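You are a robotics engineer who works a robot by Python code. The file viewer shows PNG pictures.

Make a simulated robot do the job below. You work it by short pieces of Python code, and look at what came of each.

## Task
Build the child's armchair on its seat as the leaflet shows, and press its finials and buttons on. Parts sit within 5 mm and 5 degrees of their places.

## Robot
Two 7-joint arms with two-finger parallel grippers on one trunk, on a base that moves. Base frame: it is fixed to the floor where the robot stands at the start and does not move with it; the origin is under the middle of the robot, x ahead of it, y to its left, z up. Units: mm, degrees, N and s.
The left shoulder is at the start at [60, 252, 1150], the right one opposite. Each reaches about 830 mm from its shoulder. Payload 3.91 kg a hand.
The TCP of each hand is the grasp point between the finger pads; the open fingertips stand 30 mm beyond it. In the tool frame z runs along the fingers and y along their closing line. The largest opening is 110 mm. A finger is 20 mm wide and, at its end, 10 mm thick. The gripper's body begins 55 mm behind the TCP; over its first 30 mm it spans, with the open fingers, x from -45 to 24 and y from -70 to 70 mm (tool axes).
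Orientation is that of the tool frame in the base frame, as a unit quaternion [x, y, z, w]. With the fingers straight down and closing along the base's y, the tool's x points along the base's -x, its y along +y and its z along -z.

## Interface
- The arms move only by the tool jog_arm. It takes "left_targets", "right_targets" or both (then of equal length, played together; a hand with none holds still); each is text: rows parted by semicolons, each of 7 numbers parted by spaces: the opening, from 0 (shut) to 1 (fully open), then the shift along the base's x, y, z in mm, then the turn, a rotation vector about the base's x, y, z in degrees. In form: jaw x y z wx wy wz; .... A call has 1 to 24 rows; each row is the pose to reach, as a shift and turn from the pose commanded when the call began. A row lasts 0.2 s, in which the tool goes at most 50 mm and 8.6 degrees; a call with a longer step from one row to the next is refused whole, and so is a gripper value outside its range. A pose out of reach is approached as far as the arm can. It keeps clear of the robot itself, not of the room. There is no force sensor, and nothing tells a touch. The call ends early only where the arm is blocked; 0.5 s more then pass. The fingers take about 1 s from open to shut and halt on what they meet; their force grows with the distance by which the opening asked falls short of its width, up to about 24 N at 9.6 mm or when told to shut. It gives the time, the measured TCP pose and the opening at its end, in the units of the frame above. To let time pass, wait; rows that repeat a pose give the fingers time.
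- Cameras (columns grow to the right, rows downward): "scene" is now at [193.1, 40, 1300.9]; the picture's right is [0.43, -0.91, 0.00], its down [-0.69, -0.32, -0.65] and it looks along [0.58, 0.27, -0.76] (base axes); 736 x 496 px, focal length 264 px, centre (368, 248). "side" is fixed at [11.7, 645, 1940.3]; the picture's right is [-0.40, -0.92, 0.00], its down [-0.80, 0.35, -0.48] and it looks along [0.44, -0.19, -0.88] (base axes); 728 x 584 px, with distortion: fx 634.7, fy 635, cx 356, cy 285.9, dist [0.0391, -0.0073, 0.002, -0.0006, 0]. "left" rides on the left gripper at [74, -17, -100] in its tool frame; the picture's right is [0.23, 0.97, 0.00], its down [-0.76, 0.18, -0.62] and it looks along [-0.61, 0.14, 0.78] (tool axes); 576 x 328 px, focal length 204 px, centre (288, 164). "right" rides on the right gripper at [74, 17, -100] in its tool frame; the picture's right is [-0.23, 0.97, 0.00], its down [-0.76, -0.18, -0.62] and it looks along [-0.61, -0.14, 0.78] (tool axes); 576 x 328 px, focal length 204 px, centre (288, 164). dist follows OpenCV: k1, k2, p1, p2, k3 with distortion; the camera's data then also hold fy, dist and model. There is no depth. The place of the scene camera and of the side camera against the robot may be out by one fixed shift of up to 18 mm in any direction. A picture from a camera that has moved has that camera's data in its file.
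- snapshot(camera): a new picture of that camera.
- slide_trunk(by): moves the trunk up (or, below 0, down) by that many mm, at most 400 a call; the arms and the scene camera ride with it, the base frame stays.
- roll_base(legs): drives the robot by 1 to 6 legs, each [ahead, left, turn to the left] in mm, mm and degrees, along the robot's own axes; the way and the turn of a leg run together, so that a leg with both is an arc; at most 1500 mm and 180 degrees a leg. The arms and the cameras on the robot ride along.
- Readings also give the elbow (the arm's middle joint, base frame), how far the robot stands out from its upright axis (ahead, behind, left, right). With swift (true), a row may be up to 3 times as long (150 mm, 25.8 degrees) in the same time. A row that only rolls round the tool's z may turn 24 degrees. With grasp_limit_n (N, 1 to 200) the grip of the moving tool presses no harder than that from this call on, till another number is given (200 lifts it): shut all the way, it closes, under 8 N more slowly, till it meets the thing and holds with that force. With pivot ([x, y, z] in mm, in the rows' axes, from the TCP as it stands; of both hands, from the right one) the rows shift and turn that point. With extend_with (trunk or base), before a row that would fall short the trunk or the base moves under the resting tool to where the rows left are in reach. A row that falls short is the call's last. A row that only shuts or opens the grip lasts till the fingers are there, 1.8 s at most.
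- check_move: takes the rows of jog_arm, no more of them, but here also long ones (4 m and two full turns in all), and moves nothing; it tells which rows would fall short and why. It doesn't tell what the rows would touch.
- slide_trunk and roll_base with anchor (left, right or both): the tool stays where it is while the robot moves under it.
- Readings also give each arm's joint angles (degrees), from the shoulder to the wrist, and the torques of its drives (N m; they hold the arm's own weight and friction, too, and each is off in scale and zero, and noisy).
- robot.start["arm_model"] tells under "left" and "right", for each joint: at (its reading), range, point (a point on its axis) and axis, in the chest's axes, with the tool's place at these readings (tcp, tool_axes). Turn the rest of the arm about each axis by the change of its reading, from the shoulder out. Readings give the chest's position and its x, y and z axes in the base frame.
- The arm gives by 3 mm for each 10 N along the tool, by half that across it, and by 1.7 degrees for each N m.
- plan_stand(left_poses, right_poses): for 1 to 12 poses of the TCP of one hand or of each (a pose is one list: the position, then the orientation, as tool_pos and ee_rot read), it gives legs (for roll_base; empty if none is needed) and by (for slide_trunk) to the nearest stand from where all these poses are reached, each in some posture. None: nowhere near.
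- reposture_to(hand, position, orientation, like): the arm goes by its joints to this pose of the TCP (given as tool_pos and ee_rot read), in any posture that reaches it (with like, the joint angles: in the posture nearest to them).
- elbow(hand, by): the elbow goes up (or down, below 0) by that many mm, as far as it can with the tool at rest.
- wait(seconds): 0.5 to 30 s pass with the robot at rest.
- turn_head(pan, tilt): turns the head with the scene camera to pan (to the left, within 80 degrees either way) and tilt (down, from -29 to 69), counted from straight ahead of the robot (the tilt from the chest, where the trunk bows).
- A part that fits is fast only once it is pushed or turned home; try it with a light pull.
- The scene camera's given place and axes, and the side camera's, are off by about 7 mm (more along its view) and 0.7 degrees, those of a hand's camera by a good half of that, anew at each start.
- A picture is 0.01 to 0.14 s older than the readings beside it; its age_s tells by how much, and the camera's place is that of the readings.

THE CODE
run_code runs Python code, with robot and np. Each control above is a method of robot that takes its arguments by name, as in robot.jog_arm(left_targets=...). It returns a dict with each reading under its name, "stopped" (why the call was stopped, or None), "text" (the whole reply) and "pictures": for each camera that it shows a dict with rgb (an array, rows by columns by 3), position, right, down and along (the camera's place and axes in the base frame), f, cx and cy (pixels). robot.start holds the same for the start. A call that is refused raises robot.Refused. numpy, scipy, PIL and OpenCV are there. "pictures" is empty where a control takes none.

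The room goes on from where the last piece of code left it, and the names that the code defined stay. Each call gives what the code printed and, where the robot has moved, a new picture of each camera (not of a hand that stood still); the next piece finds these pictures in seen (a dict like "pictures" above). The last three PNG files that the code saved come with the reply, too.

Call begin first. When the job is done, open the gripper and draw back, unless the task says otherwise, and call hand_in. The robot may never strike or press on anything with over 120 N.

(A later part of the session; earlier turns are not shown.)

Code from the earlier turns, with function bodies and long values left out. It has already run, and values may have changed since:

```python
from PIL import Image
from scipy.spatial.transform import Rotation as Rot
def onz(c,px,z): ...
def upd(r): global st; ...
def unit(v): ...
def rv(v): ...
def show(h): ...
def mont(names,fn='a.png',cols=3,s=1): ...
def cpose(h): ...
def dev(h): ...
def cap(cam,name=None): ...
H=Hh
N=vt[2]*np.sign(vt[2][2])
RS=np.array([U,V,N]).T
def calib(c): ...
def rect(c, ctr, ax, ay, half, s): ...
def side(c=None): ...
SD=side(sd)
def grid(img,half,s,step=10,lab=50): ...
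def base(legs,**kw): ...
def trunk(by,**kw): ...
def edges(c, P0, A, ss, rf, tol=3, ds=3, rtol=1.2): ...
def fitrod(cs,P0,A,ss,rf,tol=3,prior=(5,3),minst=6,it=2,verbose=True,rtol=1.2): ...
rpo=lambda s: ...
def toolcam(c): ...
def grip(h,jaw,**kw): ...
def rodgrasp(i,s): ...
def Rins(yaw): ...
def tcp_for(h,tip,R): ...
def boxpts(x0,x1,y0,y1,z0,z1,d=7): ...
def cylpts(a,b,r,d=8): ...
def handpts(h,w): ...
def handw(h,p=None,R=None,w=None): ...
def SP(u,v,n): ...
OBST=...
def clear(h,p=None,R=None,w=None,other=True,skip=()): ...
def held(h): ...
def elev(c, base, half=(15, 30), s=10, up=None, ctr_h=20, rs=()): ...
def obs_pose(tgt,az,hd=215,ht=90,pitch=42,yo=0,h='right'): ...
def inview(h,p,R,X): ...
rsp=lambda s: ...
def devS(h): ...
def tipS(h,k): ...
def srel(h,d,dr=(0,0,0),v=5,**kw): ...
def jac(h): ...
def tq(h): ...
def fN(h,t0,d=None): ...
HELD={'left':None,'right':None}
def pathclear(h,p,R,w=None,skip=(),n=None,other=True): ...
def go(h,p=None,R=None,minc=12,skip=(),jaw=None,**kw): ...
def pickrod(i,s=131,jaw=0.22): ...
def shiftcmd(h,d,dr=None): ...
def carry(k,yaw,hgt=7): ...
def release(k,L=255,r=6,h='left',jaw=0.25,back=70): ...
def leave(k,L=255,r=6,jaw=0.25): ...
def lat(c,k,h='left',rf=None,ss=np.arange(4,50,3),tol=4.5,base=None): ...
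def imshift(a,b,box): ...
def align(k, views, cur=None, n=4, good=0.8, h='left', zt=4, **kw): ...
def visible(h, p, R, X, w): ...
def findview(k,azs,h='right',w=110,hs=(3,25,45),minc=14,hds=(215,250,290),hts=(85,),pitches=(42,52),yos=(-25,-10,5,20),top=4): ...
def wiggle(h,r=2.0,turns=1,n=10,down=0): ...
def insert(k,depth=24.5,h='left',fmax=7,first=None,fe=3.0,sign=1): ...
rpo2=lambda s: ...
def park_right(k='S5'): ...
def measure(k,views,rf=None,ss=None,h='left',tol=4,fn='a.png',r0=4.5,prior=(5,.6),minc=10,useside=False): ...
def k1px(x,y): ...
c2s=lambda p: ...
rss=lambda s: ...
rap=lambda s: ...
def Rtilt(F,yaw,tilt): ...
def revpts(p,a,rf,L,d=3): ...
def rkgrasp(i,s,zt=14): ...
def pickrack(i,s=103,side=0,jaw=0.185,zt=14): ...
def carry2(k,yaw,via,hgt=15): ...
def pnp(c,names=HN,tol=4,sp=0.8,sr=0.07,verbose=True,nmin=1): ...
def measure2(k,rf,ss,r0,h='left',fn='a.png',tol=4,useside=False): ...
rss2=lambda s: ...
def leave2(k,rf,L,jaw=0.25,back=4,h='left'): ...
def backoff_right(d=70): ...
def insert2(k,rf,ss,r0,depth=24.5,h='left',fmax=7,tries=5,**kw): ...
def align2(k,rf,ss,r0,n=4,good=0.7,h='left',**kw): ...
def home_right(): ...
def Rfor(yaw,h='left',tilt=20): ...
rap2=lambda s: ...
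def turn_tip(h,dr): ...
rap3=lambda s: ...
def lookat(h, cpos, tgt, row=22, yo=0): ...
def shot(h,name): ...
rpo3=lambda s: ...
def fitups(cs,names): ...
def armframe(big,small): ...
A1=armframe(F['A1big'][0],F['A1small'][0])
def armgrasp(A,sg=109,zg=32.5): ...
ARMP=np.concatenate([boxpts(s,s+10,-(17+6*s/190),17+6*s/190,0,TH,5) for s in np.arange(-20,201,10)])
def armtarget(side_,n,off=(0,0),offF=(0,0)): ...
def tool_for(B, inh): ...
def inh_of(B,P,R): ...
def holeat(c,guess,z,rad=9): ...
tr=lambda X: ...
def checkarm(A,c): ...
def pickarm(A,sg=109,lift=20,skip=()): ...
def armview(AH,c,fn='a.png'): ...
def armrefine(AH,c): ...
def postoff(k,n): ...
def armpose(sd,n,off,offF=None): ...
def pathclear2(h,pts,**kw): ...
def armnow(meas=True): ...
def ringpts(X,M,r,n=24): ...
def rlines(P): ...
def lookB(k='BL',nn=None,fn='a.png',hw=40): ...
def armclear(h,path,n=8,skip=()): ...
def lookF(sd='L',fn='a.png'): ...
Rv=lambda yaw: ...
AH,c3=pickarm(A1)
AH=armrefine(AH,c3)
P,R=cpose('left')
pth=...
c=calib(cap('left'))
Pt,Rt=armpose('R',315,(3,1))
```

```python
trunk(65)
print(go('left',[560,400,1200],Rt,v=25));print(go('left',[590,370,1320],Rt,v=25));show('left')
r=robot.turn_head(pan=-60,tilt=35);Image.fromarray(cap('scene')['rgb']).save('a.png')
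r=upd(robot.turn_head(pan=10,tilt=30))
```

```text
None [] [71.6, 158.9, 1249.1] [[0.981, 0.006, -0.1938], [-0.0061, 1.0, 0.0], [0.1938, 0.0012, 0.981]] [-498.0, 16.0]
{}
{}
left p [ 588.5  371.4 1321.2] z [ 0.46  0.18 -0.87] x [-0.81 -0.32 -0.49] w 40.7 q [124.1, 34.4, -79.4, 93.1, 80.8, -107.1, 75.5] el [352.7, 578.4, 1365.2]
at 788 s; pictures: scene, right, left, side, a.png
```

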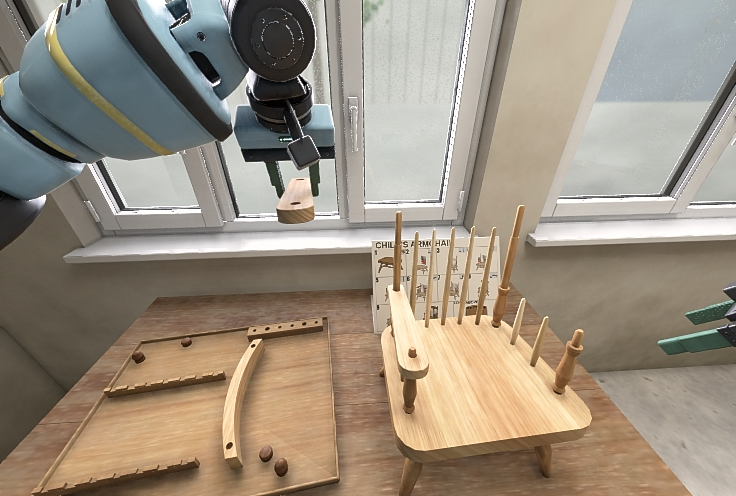

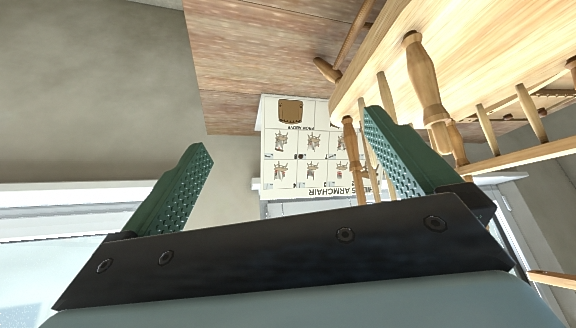

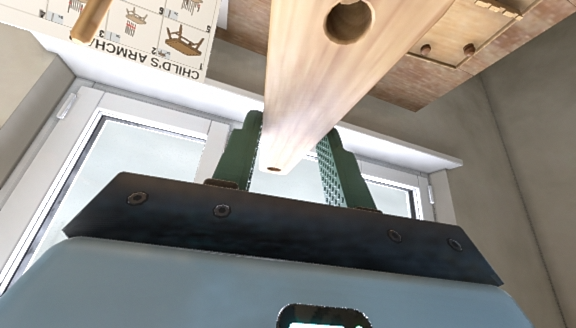

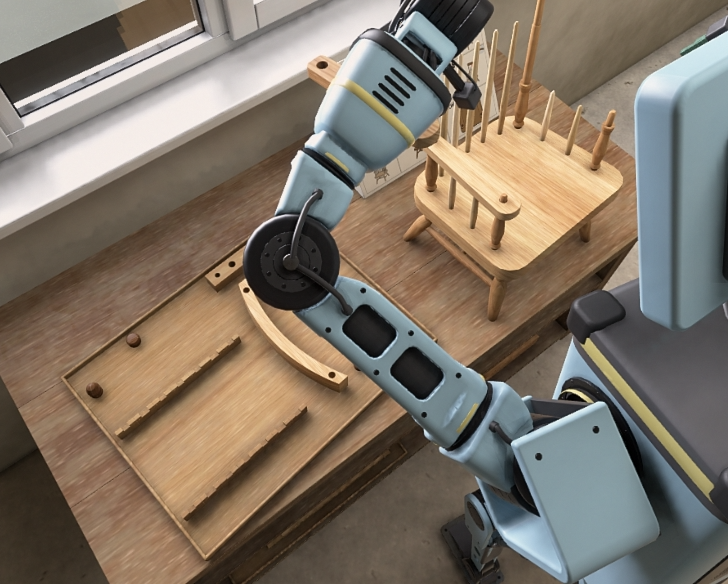

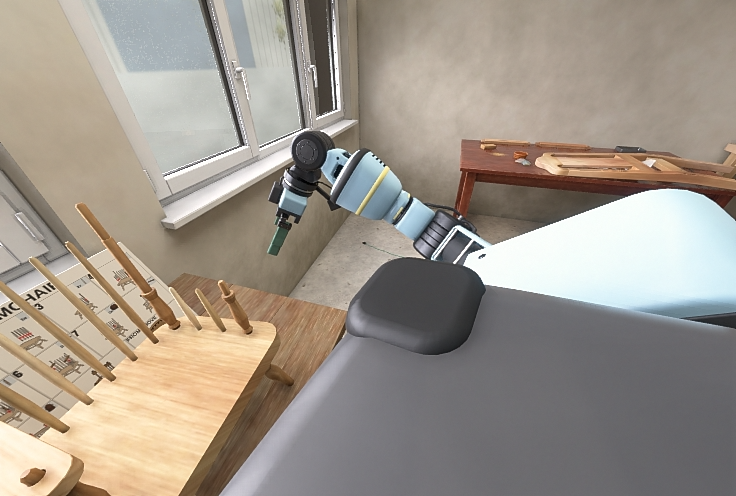

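```python
P,R=cpose('left');print(pathclear('left',P+[35,-315,0],R))
base([[32,-315,0]]);show('left');show('right')
Pt,Rt=armpose('R',330,(4,1))
print(go('left',Pt,Rt,v=20));d1=dev('left')[0]
Pt,Rt=armpose('R',317,(4,1))
print(go('left',Pt,Rt,v=6,minc=5));d2=dev('left')[0];print(d1@RS,d2@RS,devS('left')[1]);show('left')
for cp in [(-130,-330,240),(-60,-330,250),(-180,-290,250),(0,-330,250)]:
    for yo in(-15,0,15):
        p2,R2=lookat('right',SP(*cp),H['BR']+N*295,25,yo)
        print(cp,yo,clear('right',p2,R2),visible('right',p2,R2,H['BR']+N*312,110),inview('right',p2,R2,H['BR']+N*310).tolist())
```

```text
{'BL': 36, 'S3': 82, 'S2': 82}
None [] [106.9, -151.1, -0.2] [103.5, -156.0, 1248.9] [580.0, 280.0, 488.0, 598.0]
left p [ 621.2   49.4 1321.2] z [ 0.45  0.18 -0.87] x [-0.81 -0.31 -0.49] w 40.7 q [124.1, 34.4, -79.4, 93.1, 80.8, -107.2, 75.5] el [391.9, 258.8, 1360.3]
right p [ 622.4 -581.3 1115.5] z [ 0.39  0.32 -0.87] x [-0.67 -0.55 -0.5 ] w 110.1 q [58.6, 56.5, -20.1, 91.8, 77.8, -92.8, -21.6] el [280.0, -678.0, 1135.9]
{'BR': 26, 'S5': 76, 'S4': 79}
{'BR': 13, 'S5': 64, 'S4': 84}
[ 3.21  2.06 -0.99] [ 1.38 -0.9  -2.26] [-0.08  0.04 -0.32]
left p [ 667.6  -57.1 1296.3] z [ 0.45  0.19 -0.87] x [-0.81 -0.32 -0.49] w 40.7 q [126.3, 16.6, -89.0, 76.4, 82.2, -99.3, 78.5] el [420.9, 161.8, 1382.3]
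(-130, -330, 240) -15 {'left': 60, 'BR': 95, 'S5': 138, 'R2': 168} False [366.0, 116.0]
(-130, -330, 240) 0 {'left': 40, 'BR': 107, 'S5': 146, 'FR': 157} True [310.0, 126.0]
(-130, -330, 240) 15 {'left': 50, 'BR': 93, 'FR': 137, 'S5': 140} True [259.0, 138.0]
(-60, -330, 250) -15 {'left': 63, 'BR': 65, 'S5': 112, 'S4': 153} False [366.0, 118.0]
(-60, -330, 250) 0 {'left': 42, 'BR': 79, 'S5': 122, 'S4': 162} True [310.0, 127.0]
(-60, -330, 250) 15 {'left': 37, 'BR': 65, 'S5': 113, 'S4': 153} True [259.0, 140.0]
(-180, -290, 250) -15 {'left': 30, 'BR': 95, 'S5': 136, 'FR': 149} False [367.0, 115.0]
(-180, -290, 250) 0 {'left': 27, 'BR': 107, 'S5': 141, 'FR': 148} True [310.0, 126.0]
(-180, -290, 250) 15 {'left': 36, 'BR': 93, 'FR': 131, 'S5': 140} True [258.0, 138.0]
(0, -330, 250) -15 {'BR': 56, 'left': 79, 'S5': 104, 'S4': 146} False [365.0, 118.0]
(0, -330, 250) 0 {'left': 55, 'BR': 72, 'S5': 117, 'S4': 158} True [310.0, 128.0]
(0, -330, 250) 15 {'left': 53, 'BR': 57, 'S5': 101, 'S4': 138} True [259.0, 140.0]
at 794 s; pictures: scene, right, left, side
```

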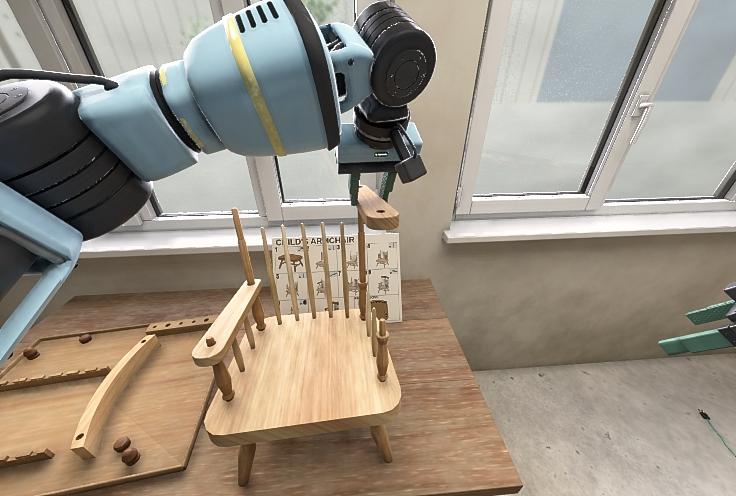

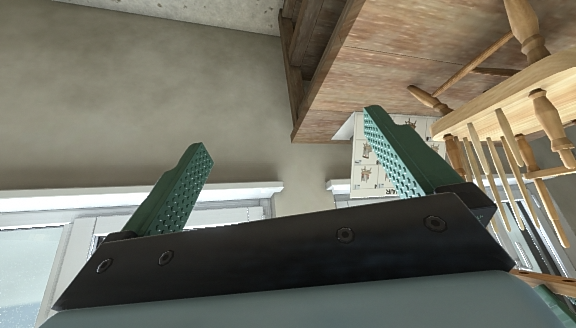

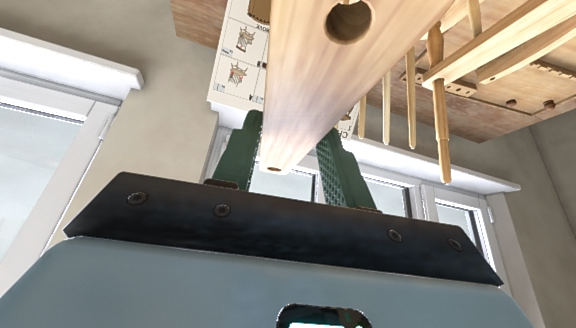

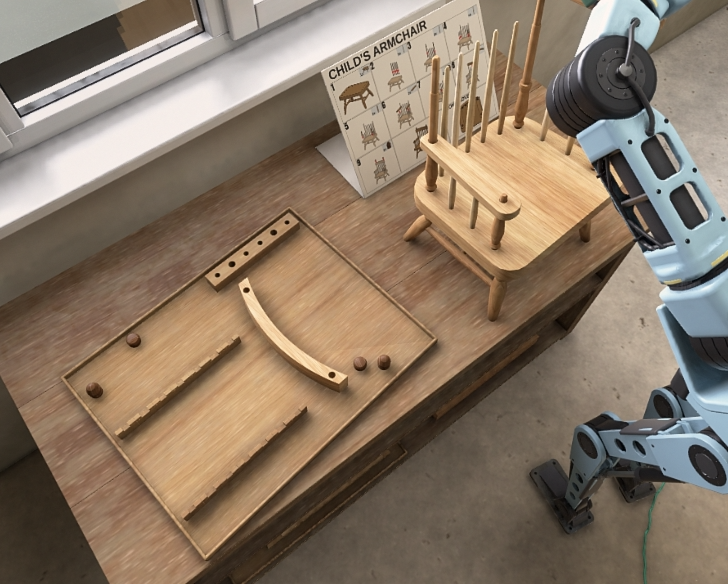

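```python
scn=cap('scene');print('plug now',onz(scn,(702,413),10),'cord',onz(scn,(735,455),3))
s=side();print('cord side',[onz(s,px,3).round() for px in((656,488),(649,520),(645,578))],'feet',[onz(s,px,20).round() for px in((535,465),(580,530),(620,470),(650,500))])
upd(robot.turn_head(pan=-60,tilt=35));c=cap('scene');Image.fromarray(c['rgb']).save('b.png')
Rr=rv([0,0,0.8]);ctr=np.array([106.9,-151.1,0]);c_old=dict(c);c_old['position']=Rr@(np.array(c['position'])-ctr)+[76.2,161.2,0]
for k in('right','down','along'): c_old[k]=Rr@np.array(c[k])
print('plug before',onz(c_old,(363,244),10),'cord',onz(c_old,(388,256),3))
upd(robot.turn_head(pan=10,tilt=30))
Image.fromarray(SD['rgb']).save('a.png')
```

```text
plug now [ 1288.91 -1726.33    10.  ] cord [ 1101.65 -1713.51     3.  ]
cord side [array([  15., -316.,    3.]), array([ -49., -243.,    3.]), array([-168., -141.,    3.])] feet [array([209., -21.,  20.]), array([  5., -41.,  20.]), array([  99., -243.,   20.]), array([  -5., -271.,   20.])]
plug before [ 1268.27 -1720.55    10.  ] cord [  977.85 -1678.57     3.  ]
at 797 s; pictures: scene, side, b.png, a.png
```

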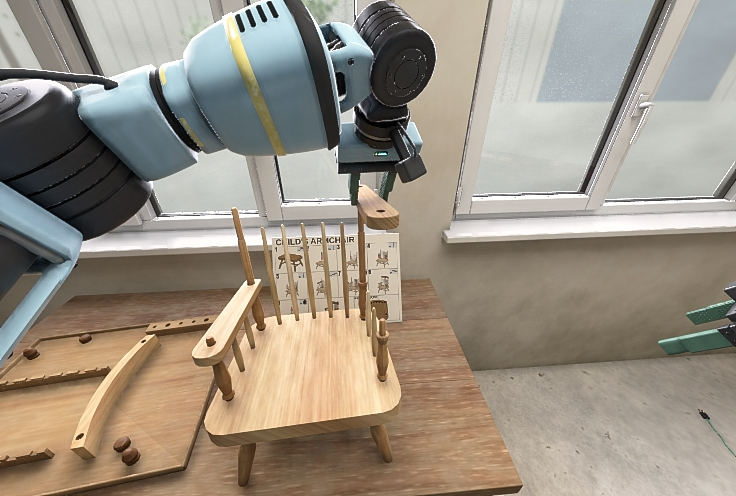

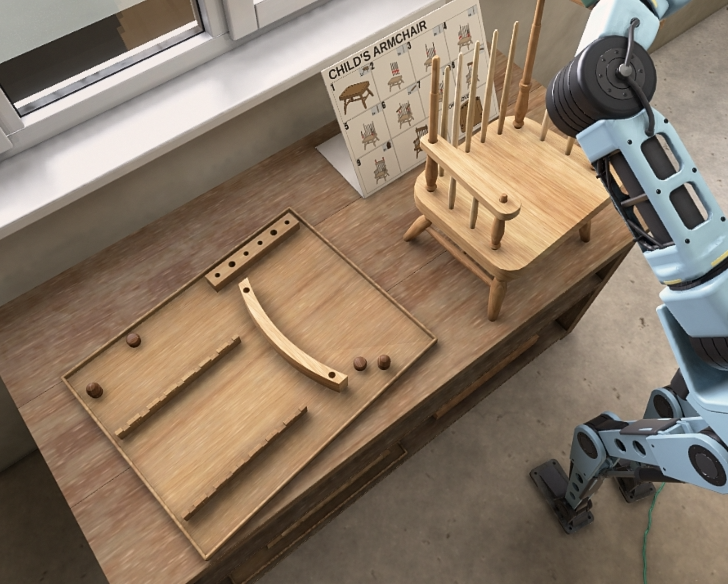

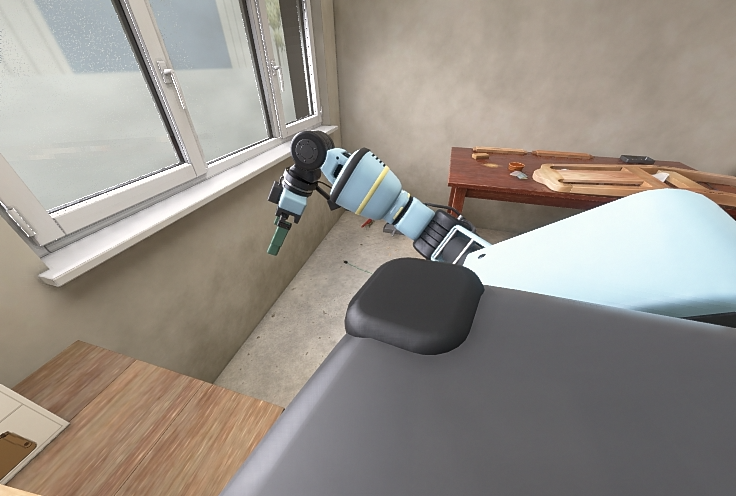

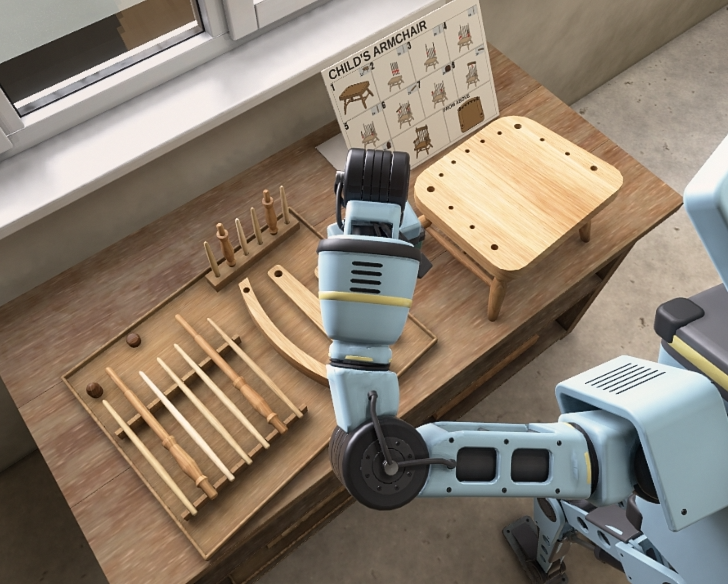

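```python
p2,R2=lookat('right',SP(-30,-320,245),H['BR']+N*292,25,0)
path=[(p2-R2[:,2]*90,R2),(p2,R2)]
print(pathclear2('right',path));armclear('right',path)
for p_,R_ in path: go('right',p_,R_)
def lookB(k='BR',fn='a.png',dn=0):
    B=armnow();print('big hole',(B[0]-H['B'+k[1]])@RS,'small',(B[0]+B[1][:,0]*180.6-H['F'+k[1]])@RS,'up',np.degrees(B[1][:,2]@RS)[:2],'dev',devS('left')[0])
    c=calib(cap('right'));sc=cap('scene');cl=calib(cap('left'));n=(B[0]-H[k])@N;ims=[]
    for cc in(c,sc,cl):
        X=H[k]+N*(n+dn);vw=X-cc['position'];L=unit(np.cross(vw,N));print('L',L@RS);ims.append(grid(rect(cc,X,L,-N,(30,40),8),(30,40),8,5,10))
    mont(ims,fn,3);return B,c,sc
B,c,sc=lookB()
```

```text
[{}, {'leftheld': 36, 'left': 46, 'BR': 66}]
[101.  -1. -23.  11. 100. -84. -81.] err 41.4 margin 9 {'left': 185, 'leftarm': 237, 'FR': 277}
[100.  -7. -33.  11. 109. -76. -82.] err 40.7 margin 9 {'left': 121, 'leftarm': 190, 'BR': 212}
Traceback (most recent call last):
  File "code134", line 4, in <module>
    for p_,R_ in path: go('right',p_,R_)
                       ~~^^^^^^^^^^^^^^^
  File "code44", line 22, in go
    r=goto(h,p,R,jaw=jaw,**kw);return cl
  File "code6", line 28, in goto
    return rel(h,dp,dr,jaw,v,w,**kw)
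  File "code11", line 9, in rel
    if 'every row is in reach' not in rc['text']: raise RuntimeError('check: '+rc['text'])
                                                  ^^^^^^^^^^^^^^^^^^^^^^^^^^^^^^^^^^^^^^^^
RuntimeError: check: right hand would fall short: row 11, 12, 13 (row 11: the arm is stretched; short by 15.0 mm and 2.0 degrees; no clear posture reaches the last pose from here; it does with the base 100.0 mm ahead and 0.0 to the left and the trunk moved by -150.0; with extend_with the robot looks for a place from which the rows are in reach)
at 797 s; pictures: scene, side
```

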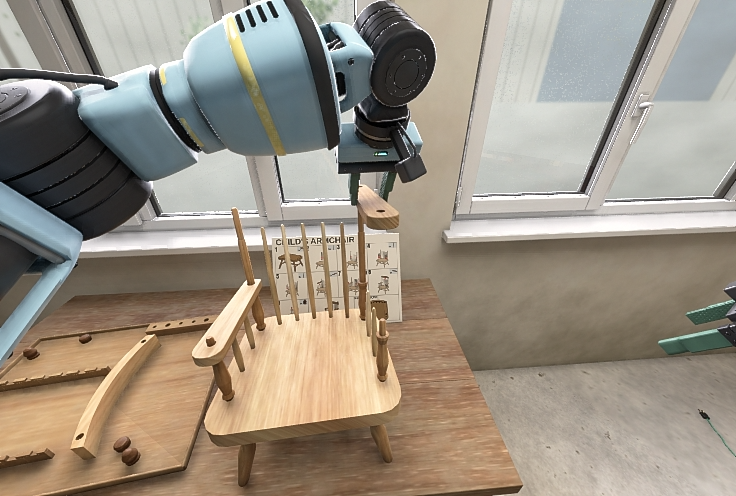

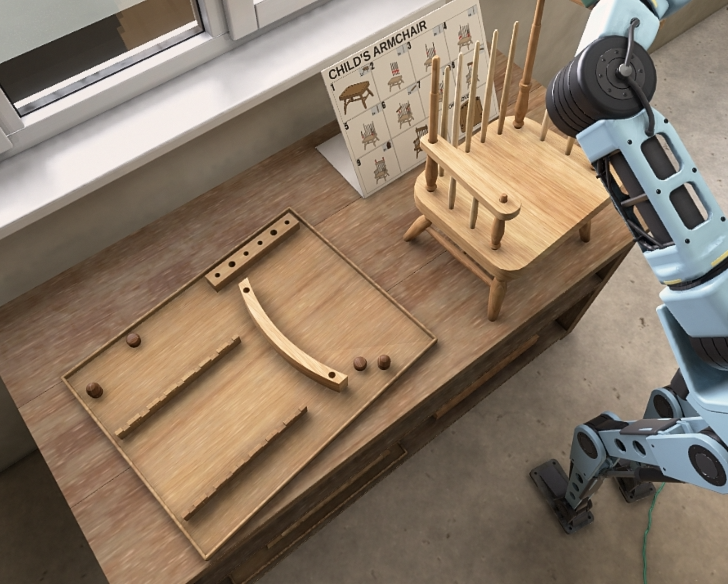

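```python
def lookB(k='BR',fn='a.png',dn=0):
    B=armnow();print('big hole',(B[0]-H['B'+k[1]])@RS,'small',(B[0]+B[1][:,0]*180.6-H['F'+k[1]])@RS,'up',np.degrees(B[1][:,2]@RS)[:2],'dev',devS('left')[0])
    c=calib(cap('right'));sc=cap('scene');cl=calib(cap('left'));n=(B[0]-H[k])@N;ims=[]
    for cc in(c,sc,cl):
        X=H[k]+N*(n+dn);vw=X-cc['position'];L=unit(np.cross(vw,N));print('L',L@RS);ims.append(grid(rect(cc,X,L,-N,(30,40),8),(30,40),8,5,10))
    mont(ims,fn,3);return B,c,sc
p2,R2=lookat('right',SP(-95,-315,245),H['BR']+N*292,25,0)
path=[(p2-R2[:,2]*90,R2),(p2,R2)]
print(pathclear2('right',path));armclear('right',path)
for p_,R_ in path: go('right',p_,R_)
B,c,sc=lookB()
```

```text
[{'left': 85, 'leftheld': 92}, {'leftheld': 31, 'left': 34, 'BR': 79}]
[ 83.   9. -22.  56.  91. -78. -51.] err 0.0 margin 23 {'left': 197, 'leftarm': 260, 'FR': 287}
[ 85.  -1. -25.  45.  88. -71. -56.] err 0.0 margin 22 {'left': 126, 'leftarm': 205, 'FR': 220}
big hole [  5.64   1.29 316.82] small [  5.31   1.77 316.67] up [-0.06  0.14] dev [ 2.06  0.51 -0.58]
L [ 0.9  -0.44 -0.  ]
L [-0.07 -1.   -0.  ]
L [ 0.16 -0.99  0.  ]
at 802 s; pictures: scene, right, side, a.png
```

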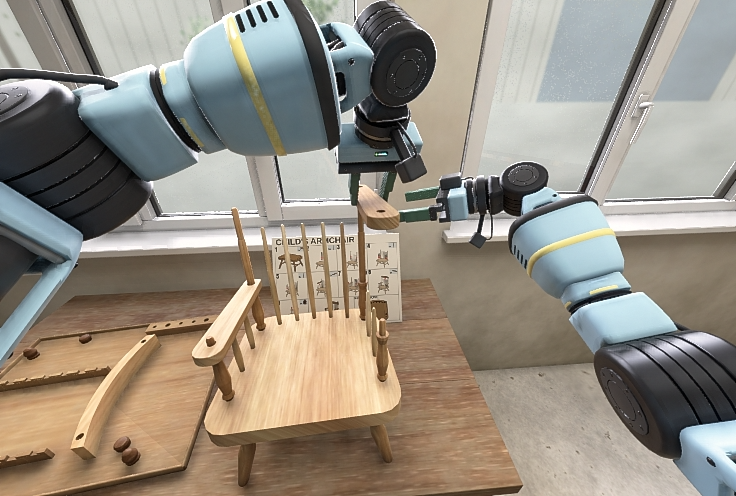

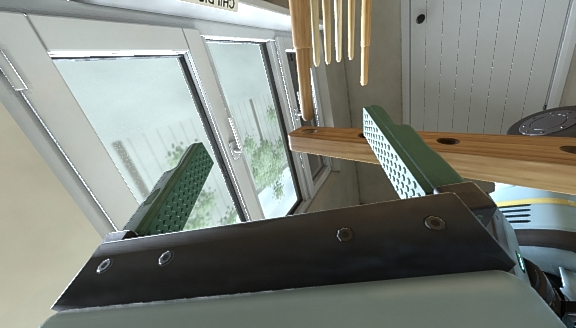

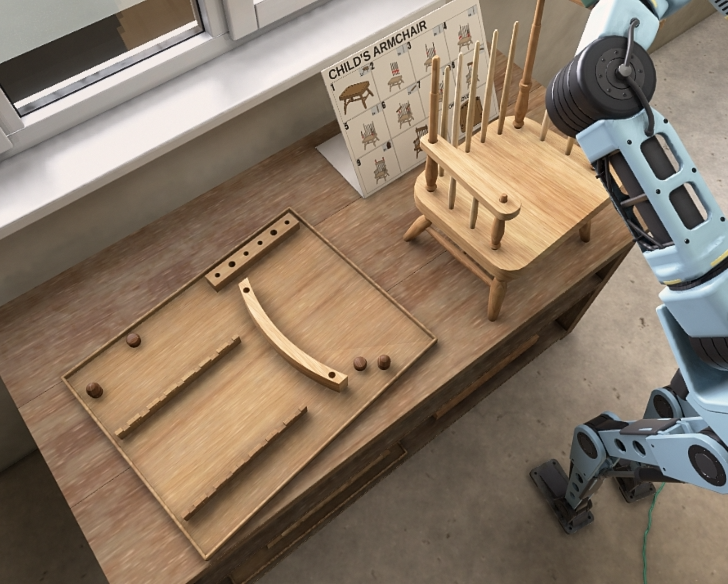

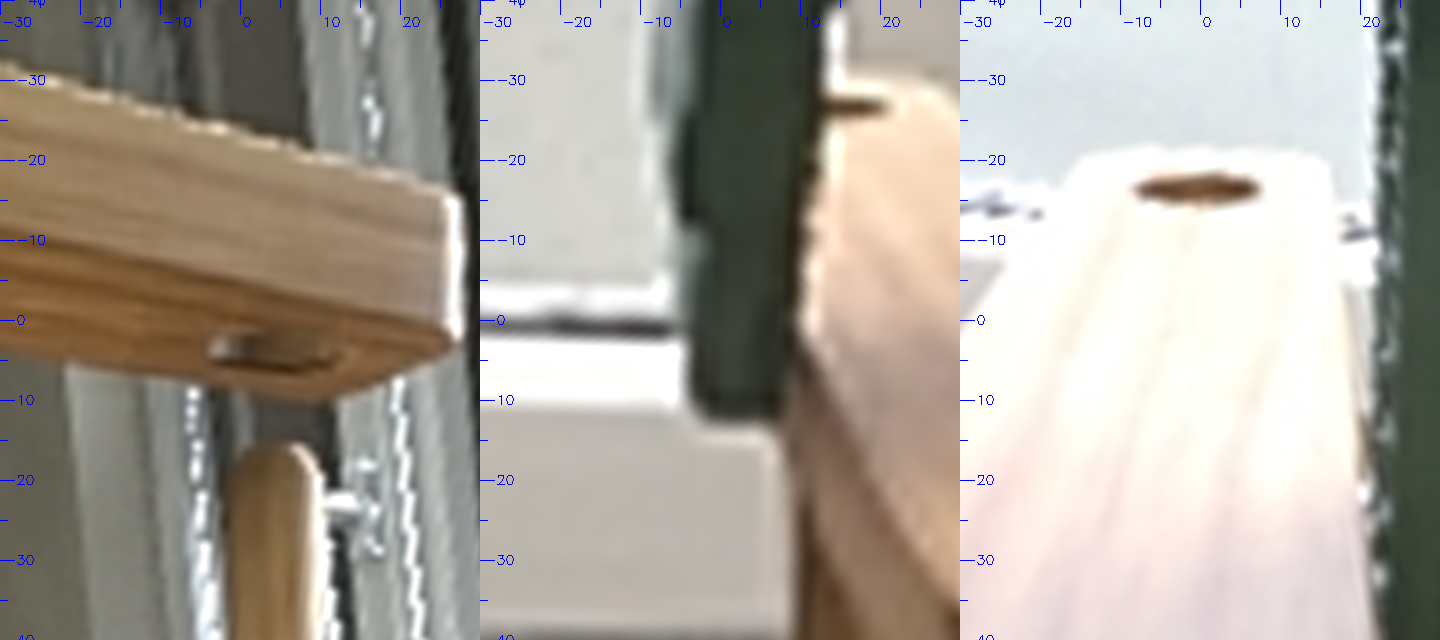

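```python
best=[]
for cp in [(-230,-220,225),(-220,-200,215),(-200,-200,200),(-250,-200,210)]:
    for yo in(-15,0,15):
        p3,R3=lookat('right',SP(*cp),H['BR']+N*285,25,yo)
        cl=pathclear2('right',[(cpose('right')[0]-cpose('right')[1][:,2]*50,cpose('right')[1]),(p3,R3)])[1]
        print(cp,yo,cl,visible('right',p3,R3,H['BR']+N*312,110),inview('right',p3,R3,H['BR']+N*310).tolist())
```

```text
(-230, -220, 225) -15 {'leftheld': 1, 'left': 18, 'FR': 89} False [368.0, 123.0]
(-230, -220, 225) 0 {'leftheld': 0, 'left': 20, 'FR': 93} True [312.0, 133.0]
(-230, -220, 225) 15 {'leftheld': 0, 'left': 22, 'FR': 97} True [260.0, 145.0]
(-220, -200, 215) -15 {'leftheld': 0, 'left': 26, 'FR': 64} False [367.0, 124.0]
(-220, -200, 215) 0 {'leftheld': 1, 'left': 24, 'FR': 67} True [312.0, 133.0]
(-220, -200, 215) 15 {'leftheld': 0, 'left': 26, 'FR': 71} True [262.0, 146.0]
(-200, -200, 200) -15 {'leftheld': 1, 'left': 33, 'FR': 45} False [365.0, 125.0]
(-200, -200, 200) 0 {'leftheld': 0, 'left': 31, 'FR': 48} True [312.0, 134.0]
(-200, -200, 200) 15 {'leftheld': 1, 'left': 30, 'FR': 51} True [263.0, 146.0]
(-250, -200, 210) -15 {'leftheld': 1, 'left': 29, 'FR': 82} False [367.0, 122.0]
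(-250, -200, 210) 0 {'leftheld': 0, 'left': 31, 'FR': 87} True [312.0, 131.0]
(-250, -200, 210) 15 {'leftheld': 1, 'left': 31, 'FR': 91} True [261.0, 144.0]
at 802 s; pictures: none, as the robot has not moved
```

```python
srel('left',[-0.6,-1.2,-8],v=4);t0=tq('left')
for d in(5,5,8,10):
    srel('left',[0,0,-d],v=3);f=fN('left',t0);print(f,devS('left'))
    if f>3: break
B,c,sc=lookB()
```

```text
0.02121365309697521 (array([ 0.59, -0.27, -0.67]), array([-0.08,  0.04, -0.32]))
-0.07711270711007726 (array([ 0.83,  0.01, -0.17]), array([-0.08,  0.04, -0.32]))
-0.3039371945197486 (array([ 0.43,  0.8 , -0.06]), array([-0.08,  0.04, -0.32]))
-0.19471091594453555 (array([ 0.3 , -0.11,  0.48]), array([-0.08,  0.04, -0.32]))
big hole [  3.68  -0.4  281.24] small [  3.34   0.09 281.46] up [0.06 0.16] dev [ 0.3  -0.11  0.48]
L [ 0.9  -0.44  0.  ]
L [-0.07 -1.   -0.  ]
L [ 0.16 -0.99  0.  ]
at 806 s; pictures: scene, left, side, a.png
```

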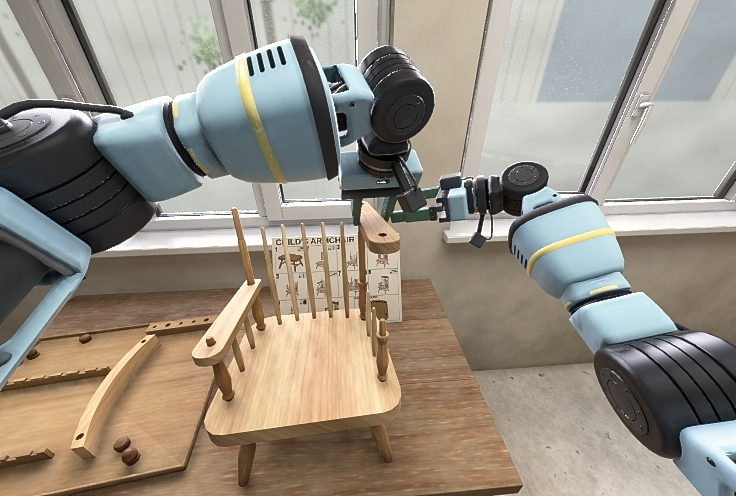

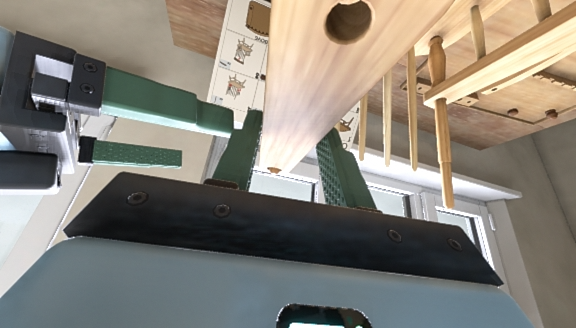

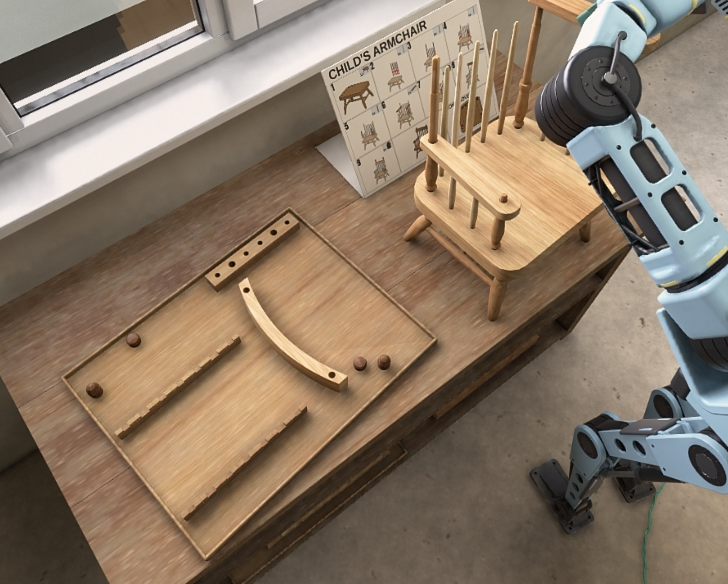

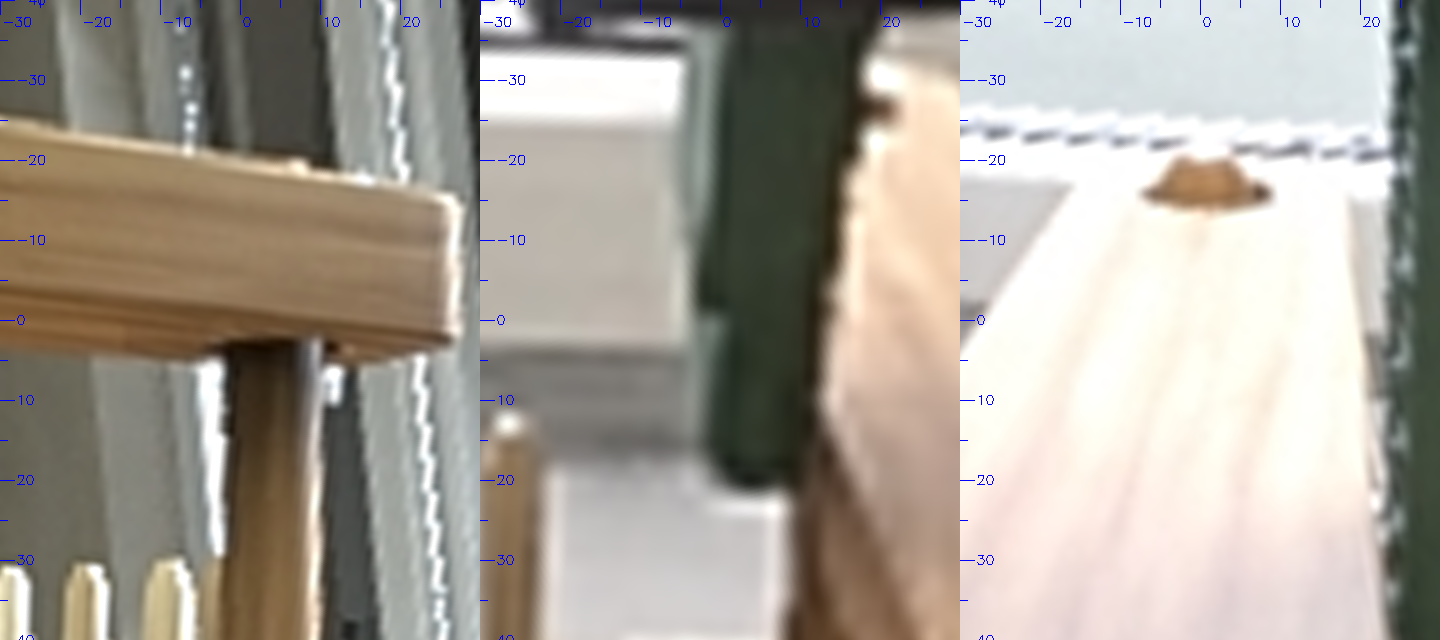

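```python
P,R=cpose('right');print(go('right',P-R[:,2]*45,R))
p2,R2=lookat('right',SP(-120,-340,190),H['BR']+N*232,25,0);print(go('right',p2,R2))
P,R=cpose('left');print(pathclear('left',P-N*55,R,skip=('BR',)))
t0=tq('left');srel('left',[-0.5,0.2,-41],v=6);print(fN('left',t0))
B,c,sc=lookB()
```

```text
{'left': 27, 'leftheld': 37}
{'left': 41, 'leftheld': 50}
{'S5': 17, 'right': 31, 'S4': 59}
-0.8915018612588799
big hole [  5.39   0.32 239.7 ] small [  5.06   0.76 239.92] up [0.06 0.13] dev [ 2.69  0.76 -0.45]
L [ 0.87 -0.49  0.  ]
L [-0.07 -1.   -0.  ]
L [ 0.16 -0.99  0.  ]
at 810 s; pictures: scene, right, left, side, a.png
```

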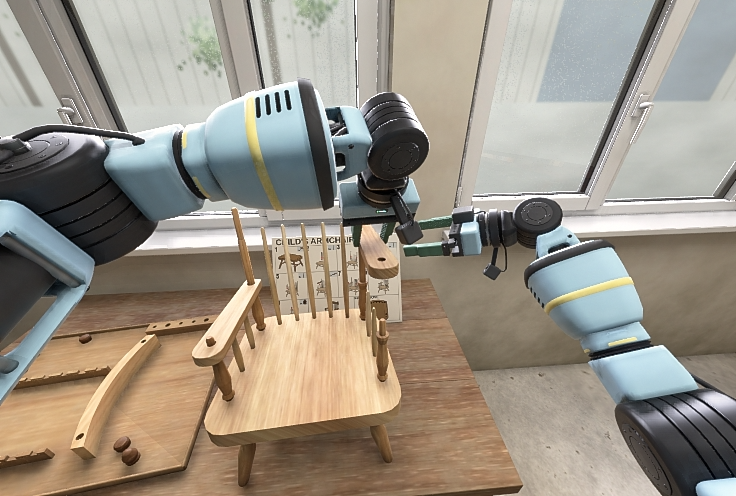

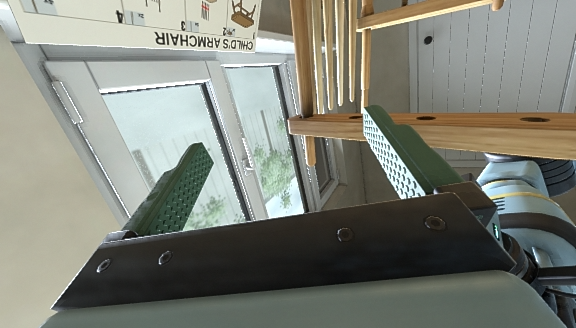

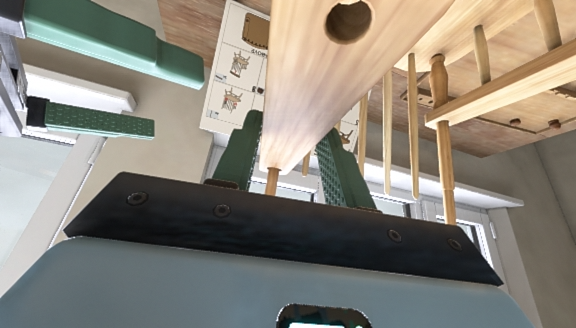

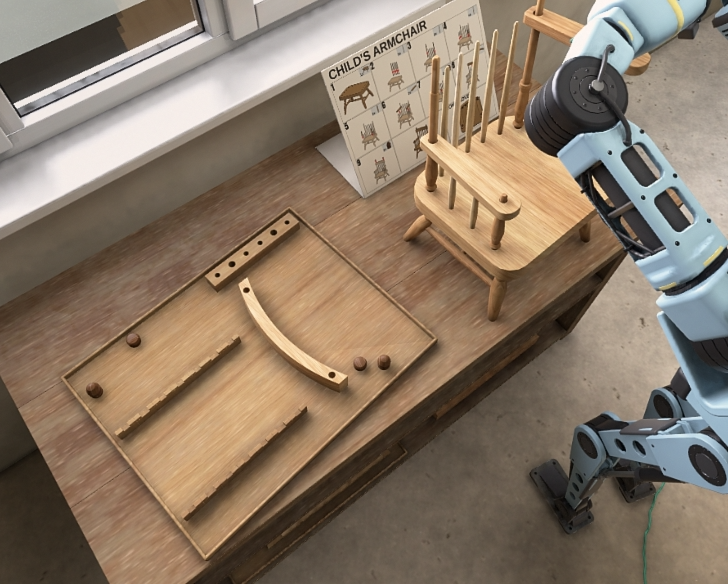

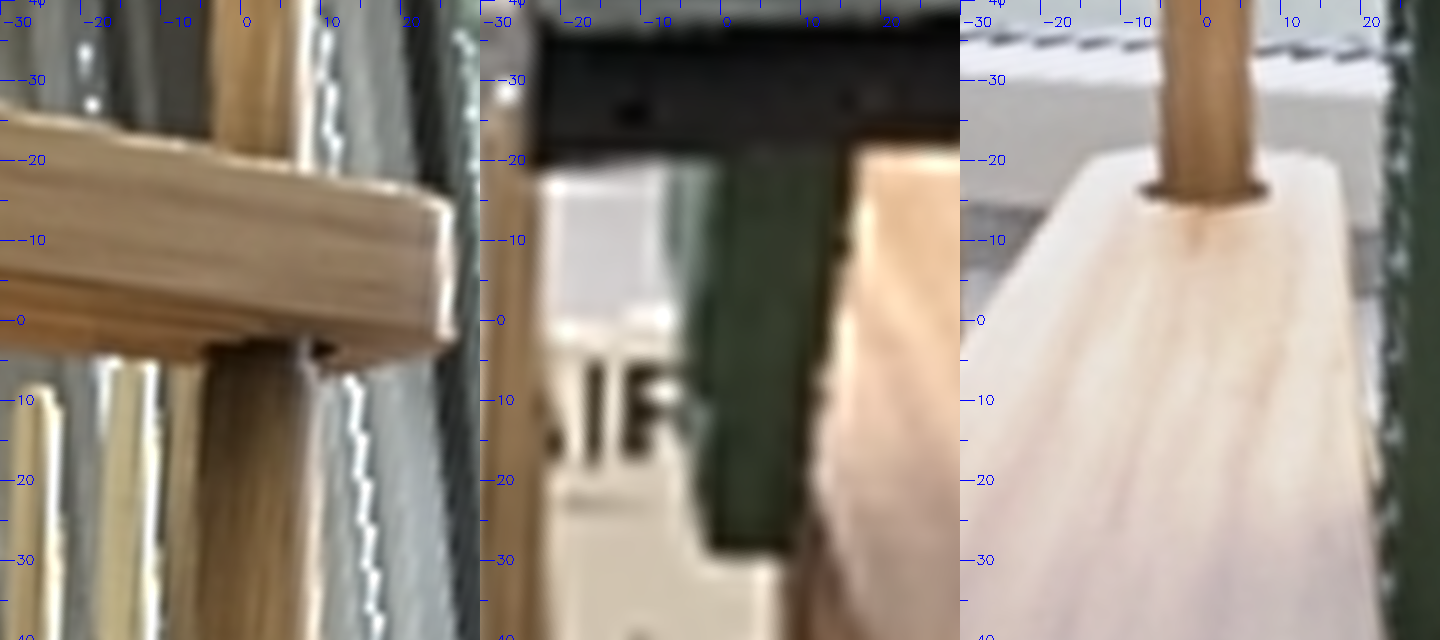

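```python
srel('left',[-1.3,-0.4,-1],v=4)
wiggle('left',1.2,2,8,down=7);f=fN('left',t0);print(f,devS('left'))
B,c,sc=lookB()
```

```text
-0.701825539278355 (array([ 0.69, -0.9 , -1.04]), array([-0.08,  0.04, -0.32]))
big hole [  2.26  -1.44 231.88] small [  1.92  -0.92 231.65] up [-0.09  0.15] dev [ 0.69 -0.9  -1.04]
L [ 0.87 -0.49  0.  ]
L [-0.07 -1.    0.  ]
L [ 0.17 -0.99  0.  ]
at 814 s; pictures: scene, left, side, a.png
```

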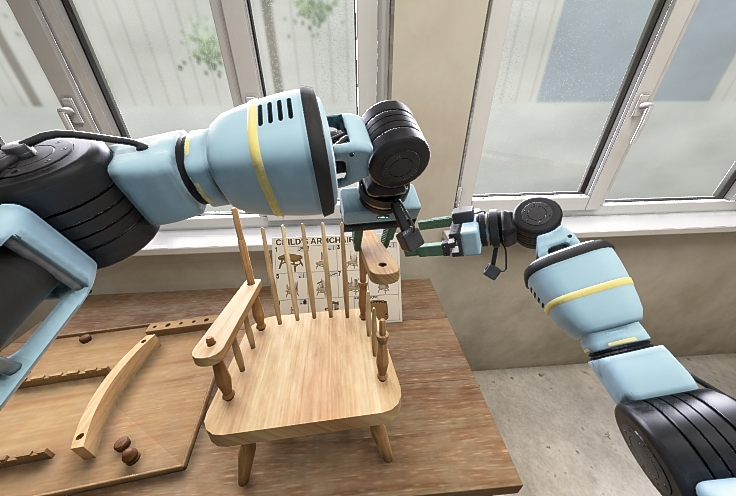

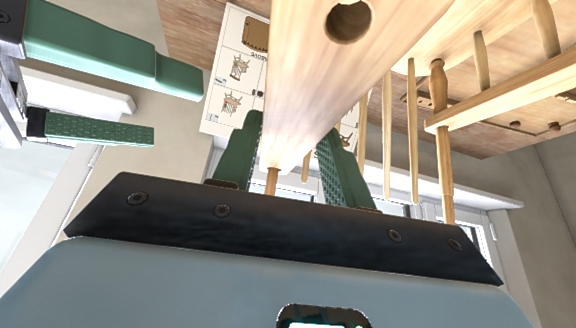

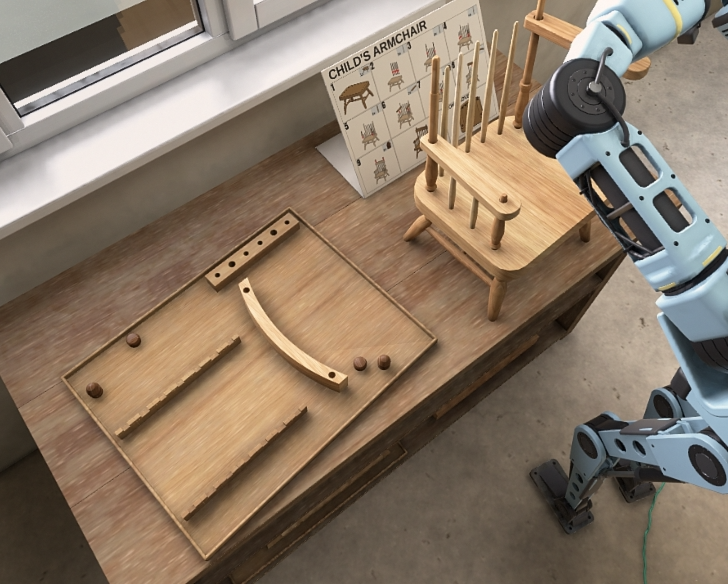

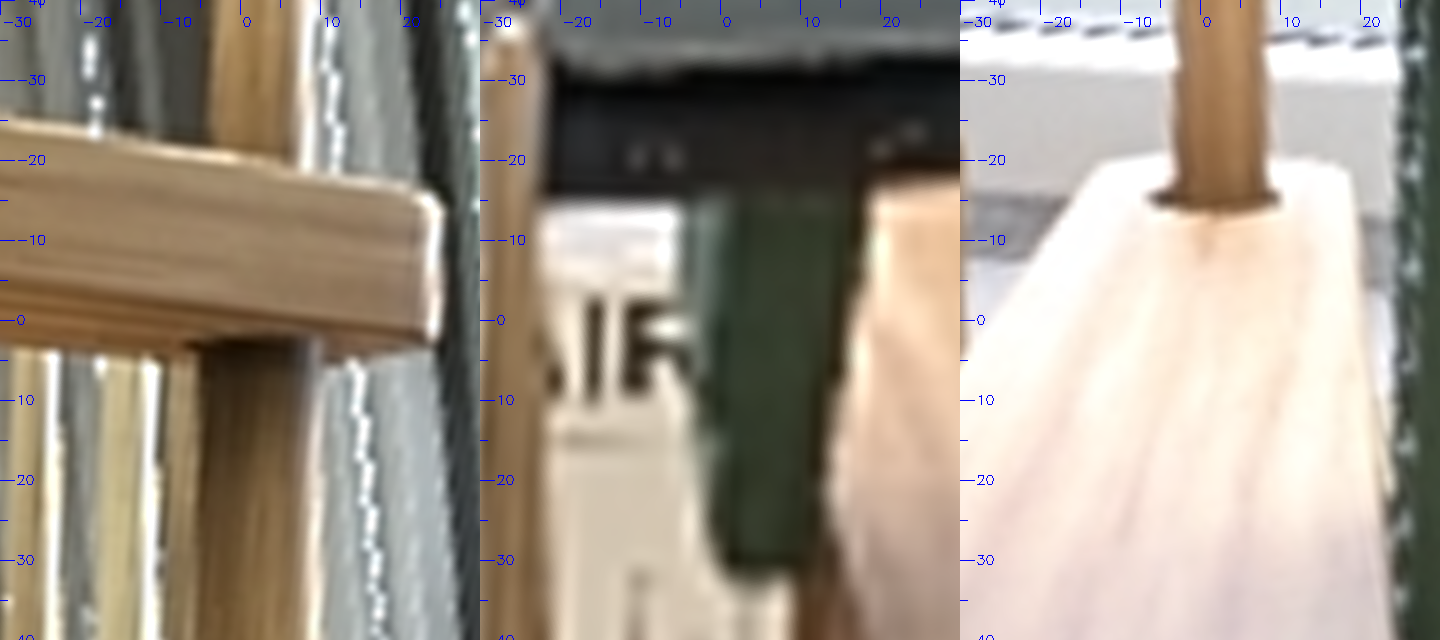

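```python
P,R=cpose('left');armclear('left',[(P-N*80,R),(P-N*120,R)])
Pr,Rr=cpose('right');print(go('right',Pr-Rr[:,2]*25,Rr))
p2,R2=lookat('right',SP(-200,-340,95),SP(-125,-135,135),25,3);print(pathclear('right',p2,R2));armclear('right',[(p2,R2)]);print(go('right',p2,R2))
print(pathclear('left',P-N*120,R,skip=('BR','FR','R1','R2')))
t0=tq('left');srel('left',[0,0,-25],v=6);f=fN('left',t0);print(f);assert f<5
srel('left',[-0.7,-0.3,-55],v=8);print(fN('left',t0))
B,c,sc=lookF('R')
```

```text
[113.  21. -96.  94.  72. -90.  95.] err 0.0 margin 21 {'right': 81, 'FR': 134, 'FL': 146}
[110.  21. -99.  95.  69. -88.  98.] err 0.0 margin 25 {'right': 71, 'FR': 95, 'FL': 124}
{'left': 51, 'leftheld': 60}
{'FR': 50, 'left': 54, 'leftheld': 55}
[ 55.  13. -25.  82.  92. -76. -55.] err 0.0 margin 32 {'left': 157, 'FR': 210, 'seat': 225}
{'FR': 50, 'left': 54, 'leftheld': 55}
{'S5': 18, 'right': 26, 'S4': 59}
0.051149632143736204
-0.0598020926866828
big hole [  2.5   -0.79 150.8 ] small [  2.15  -0.14 150.81] up [-0.    0.09] dev [ 1.69 -0.43 -1.55]
at 819 s; pictures: scene, right, left, side, a.png
```

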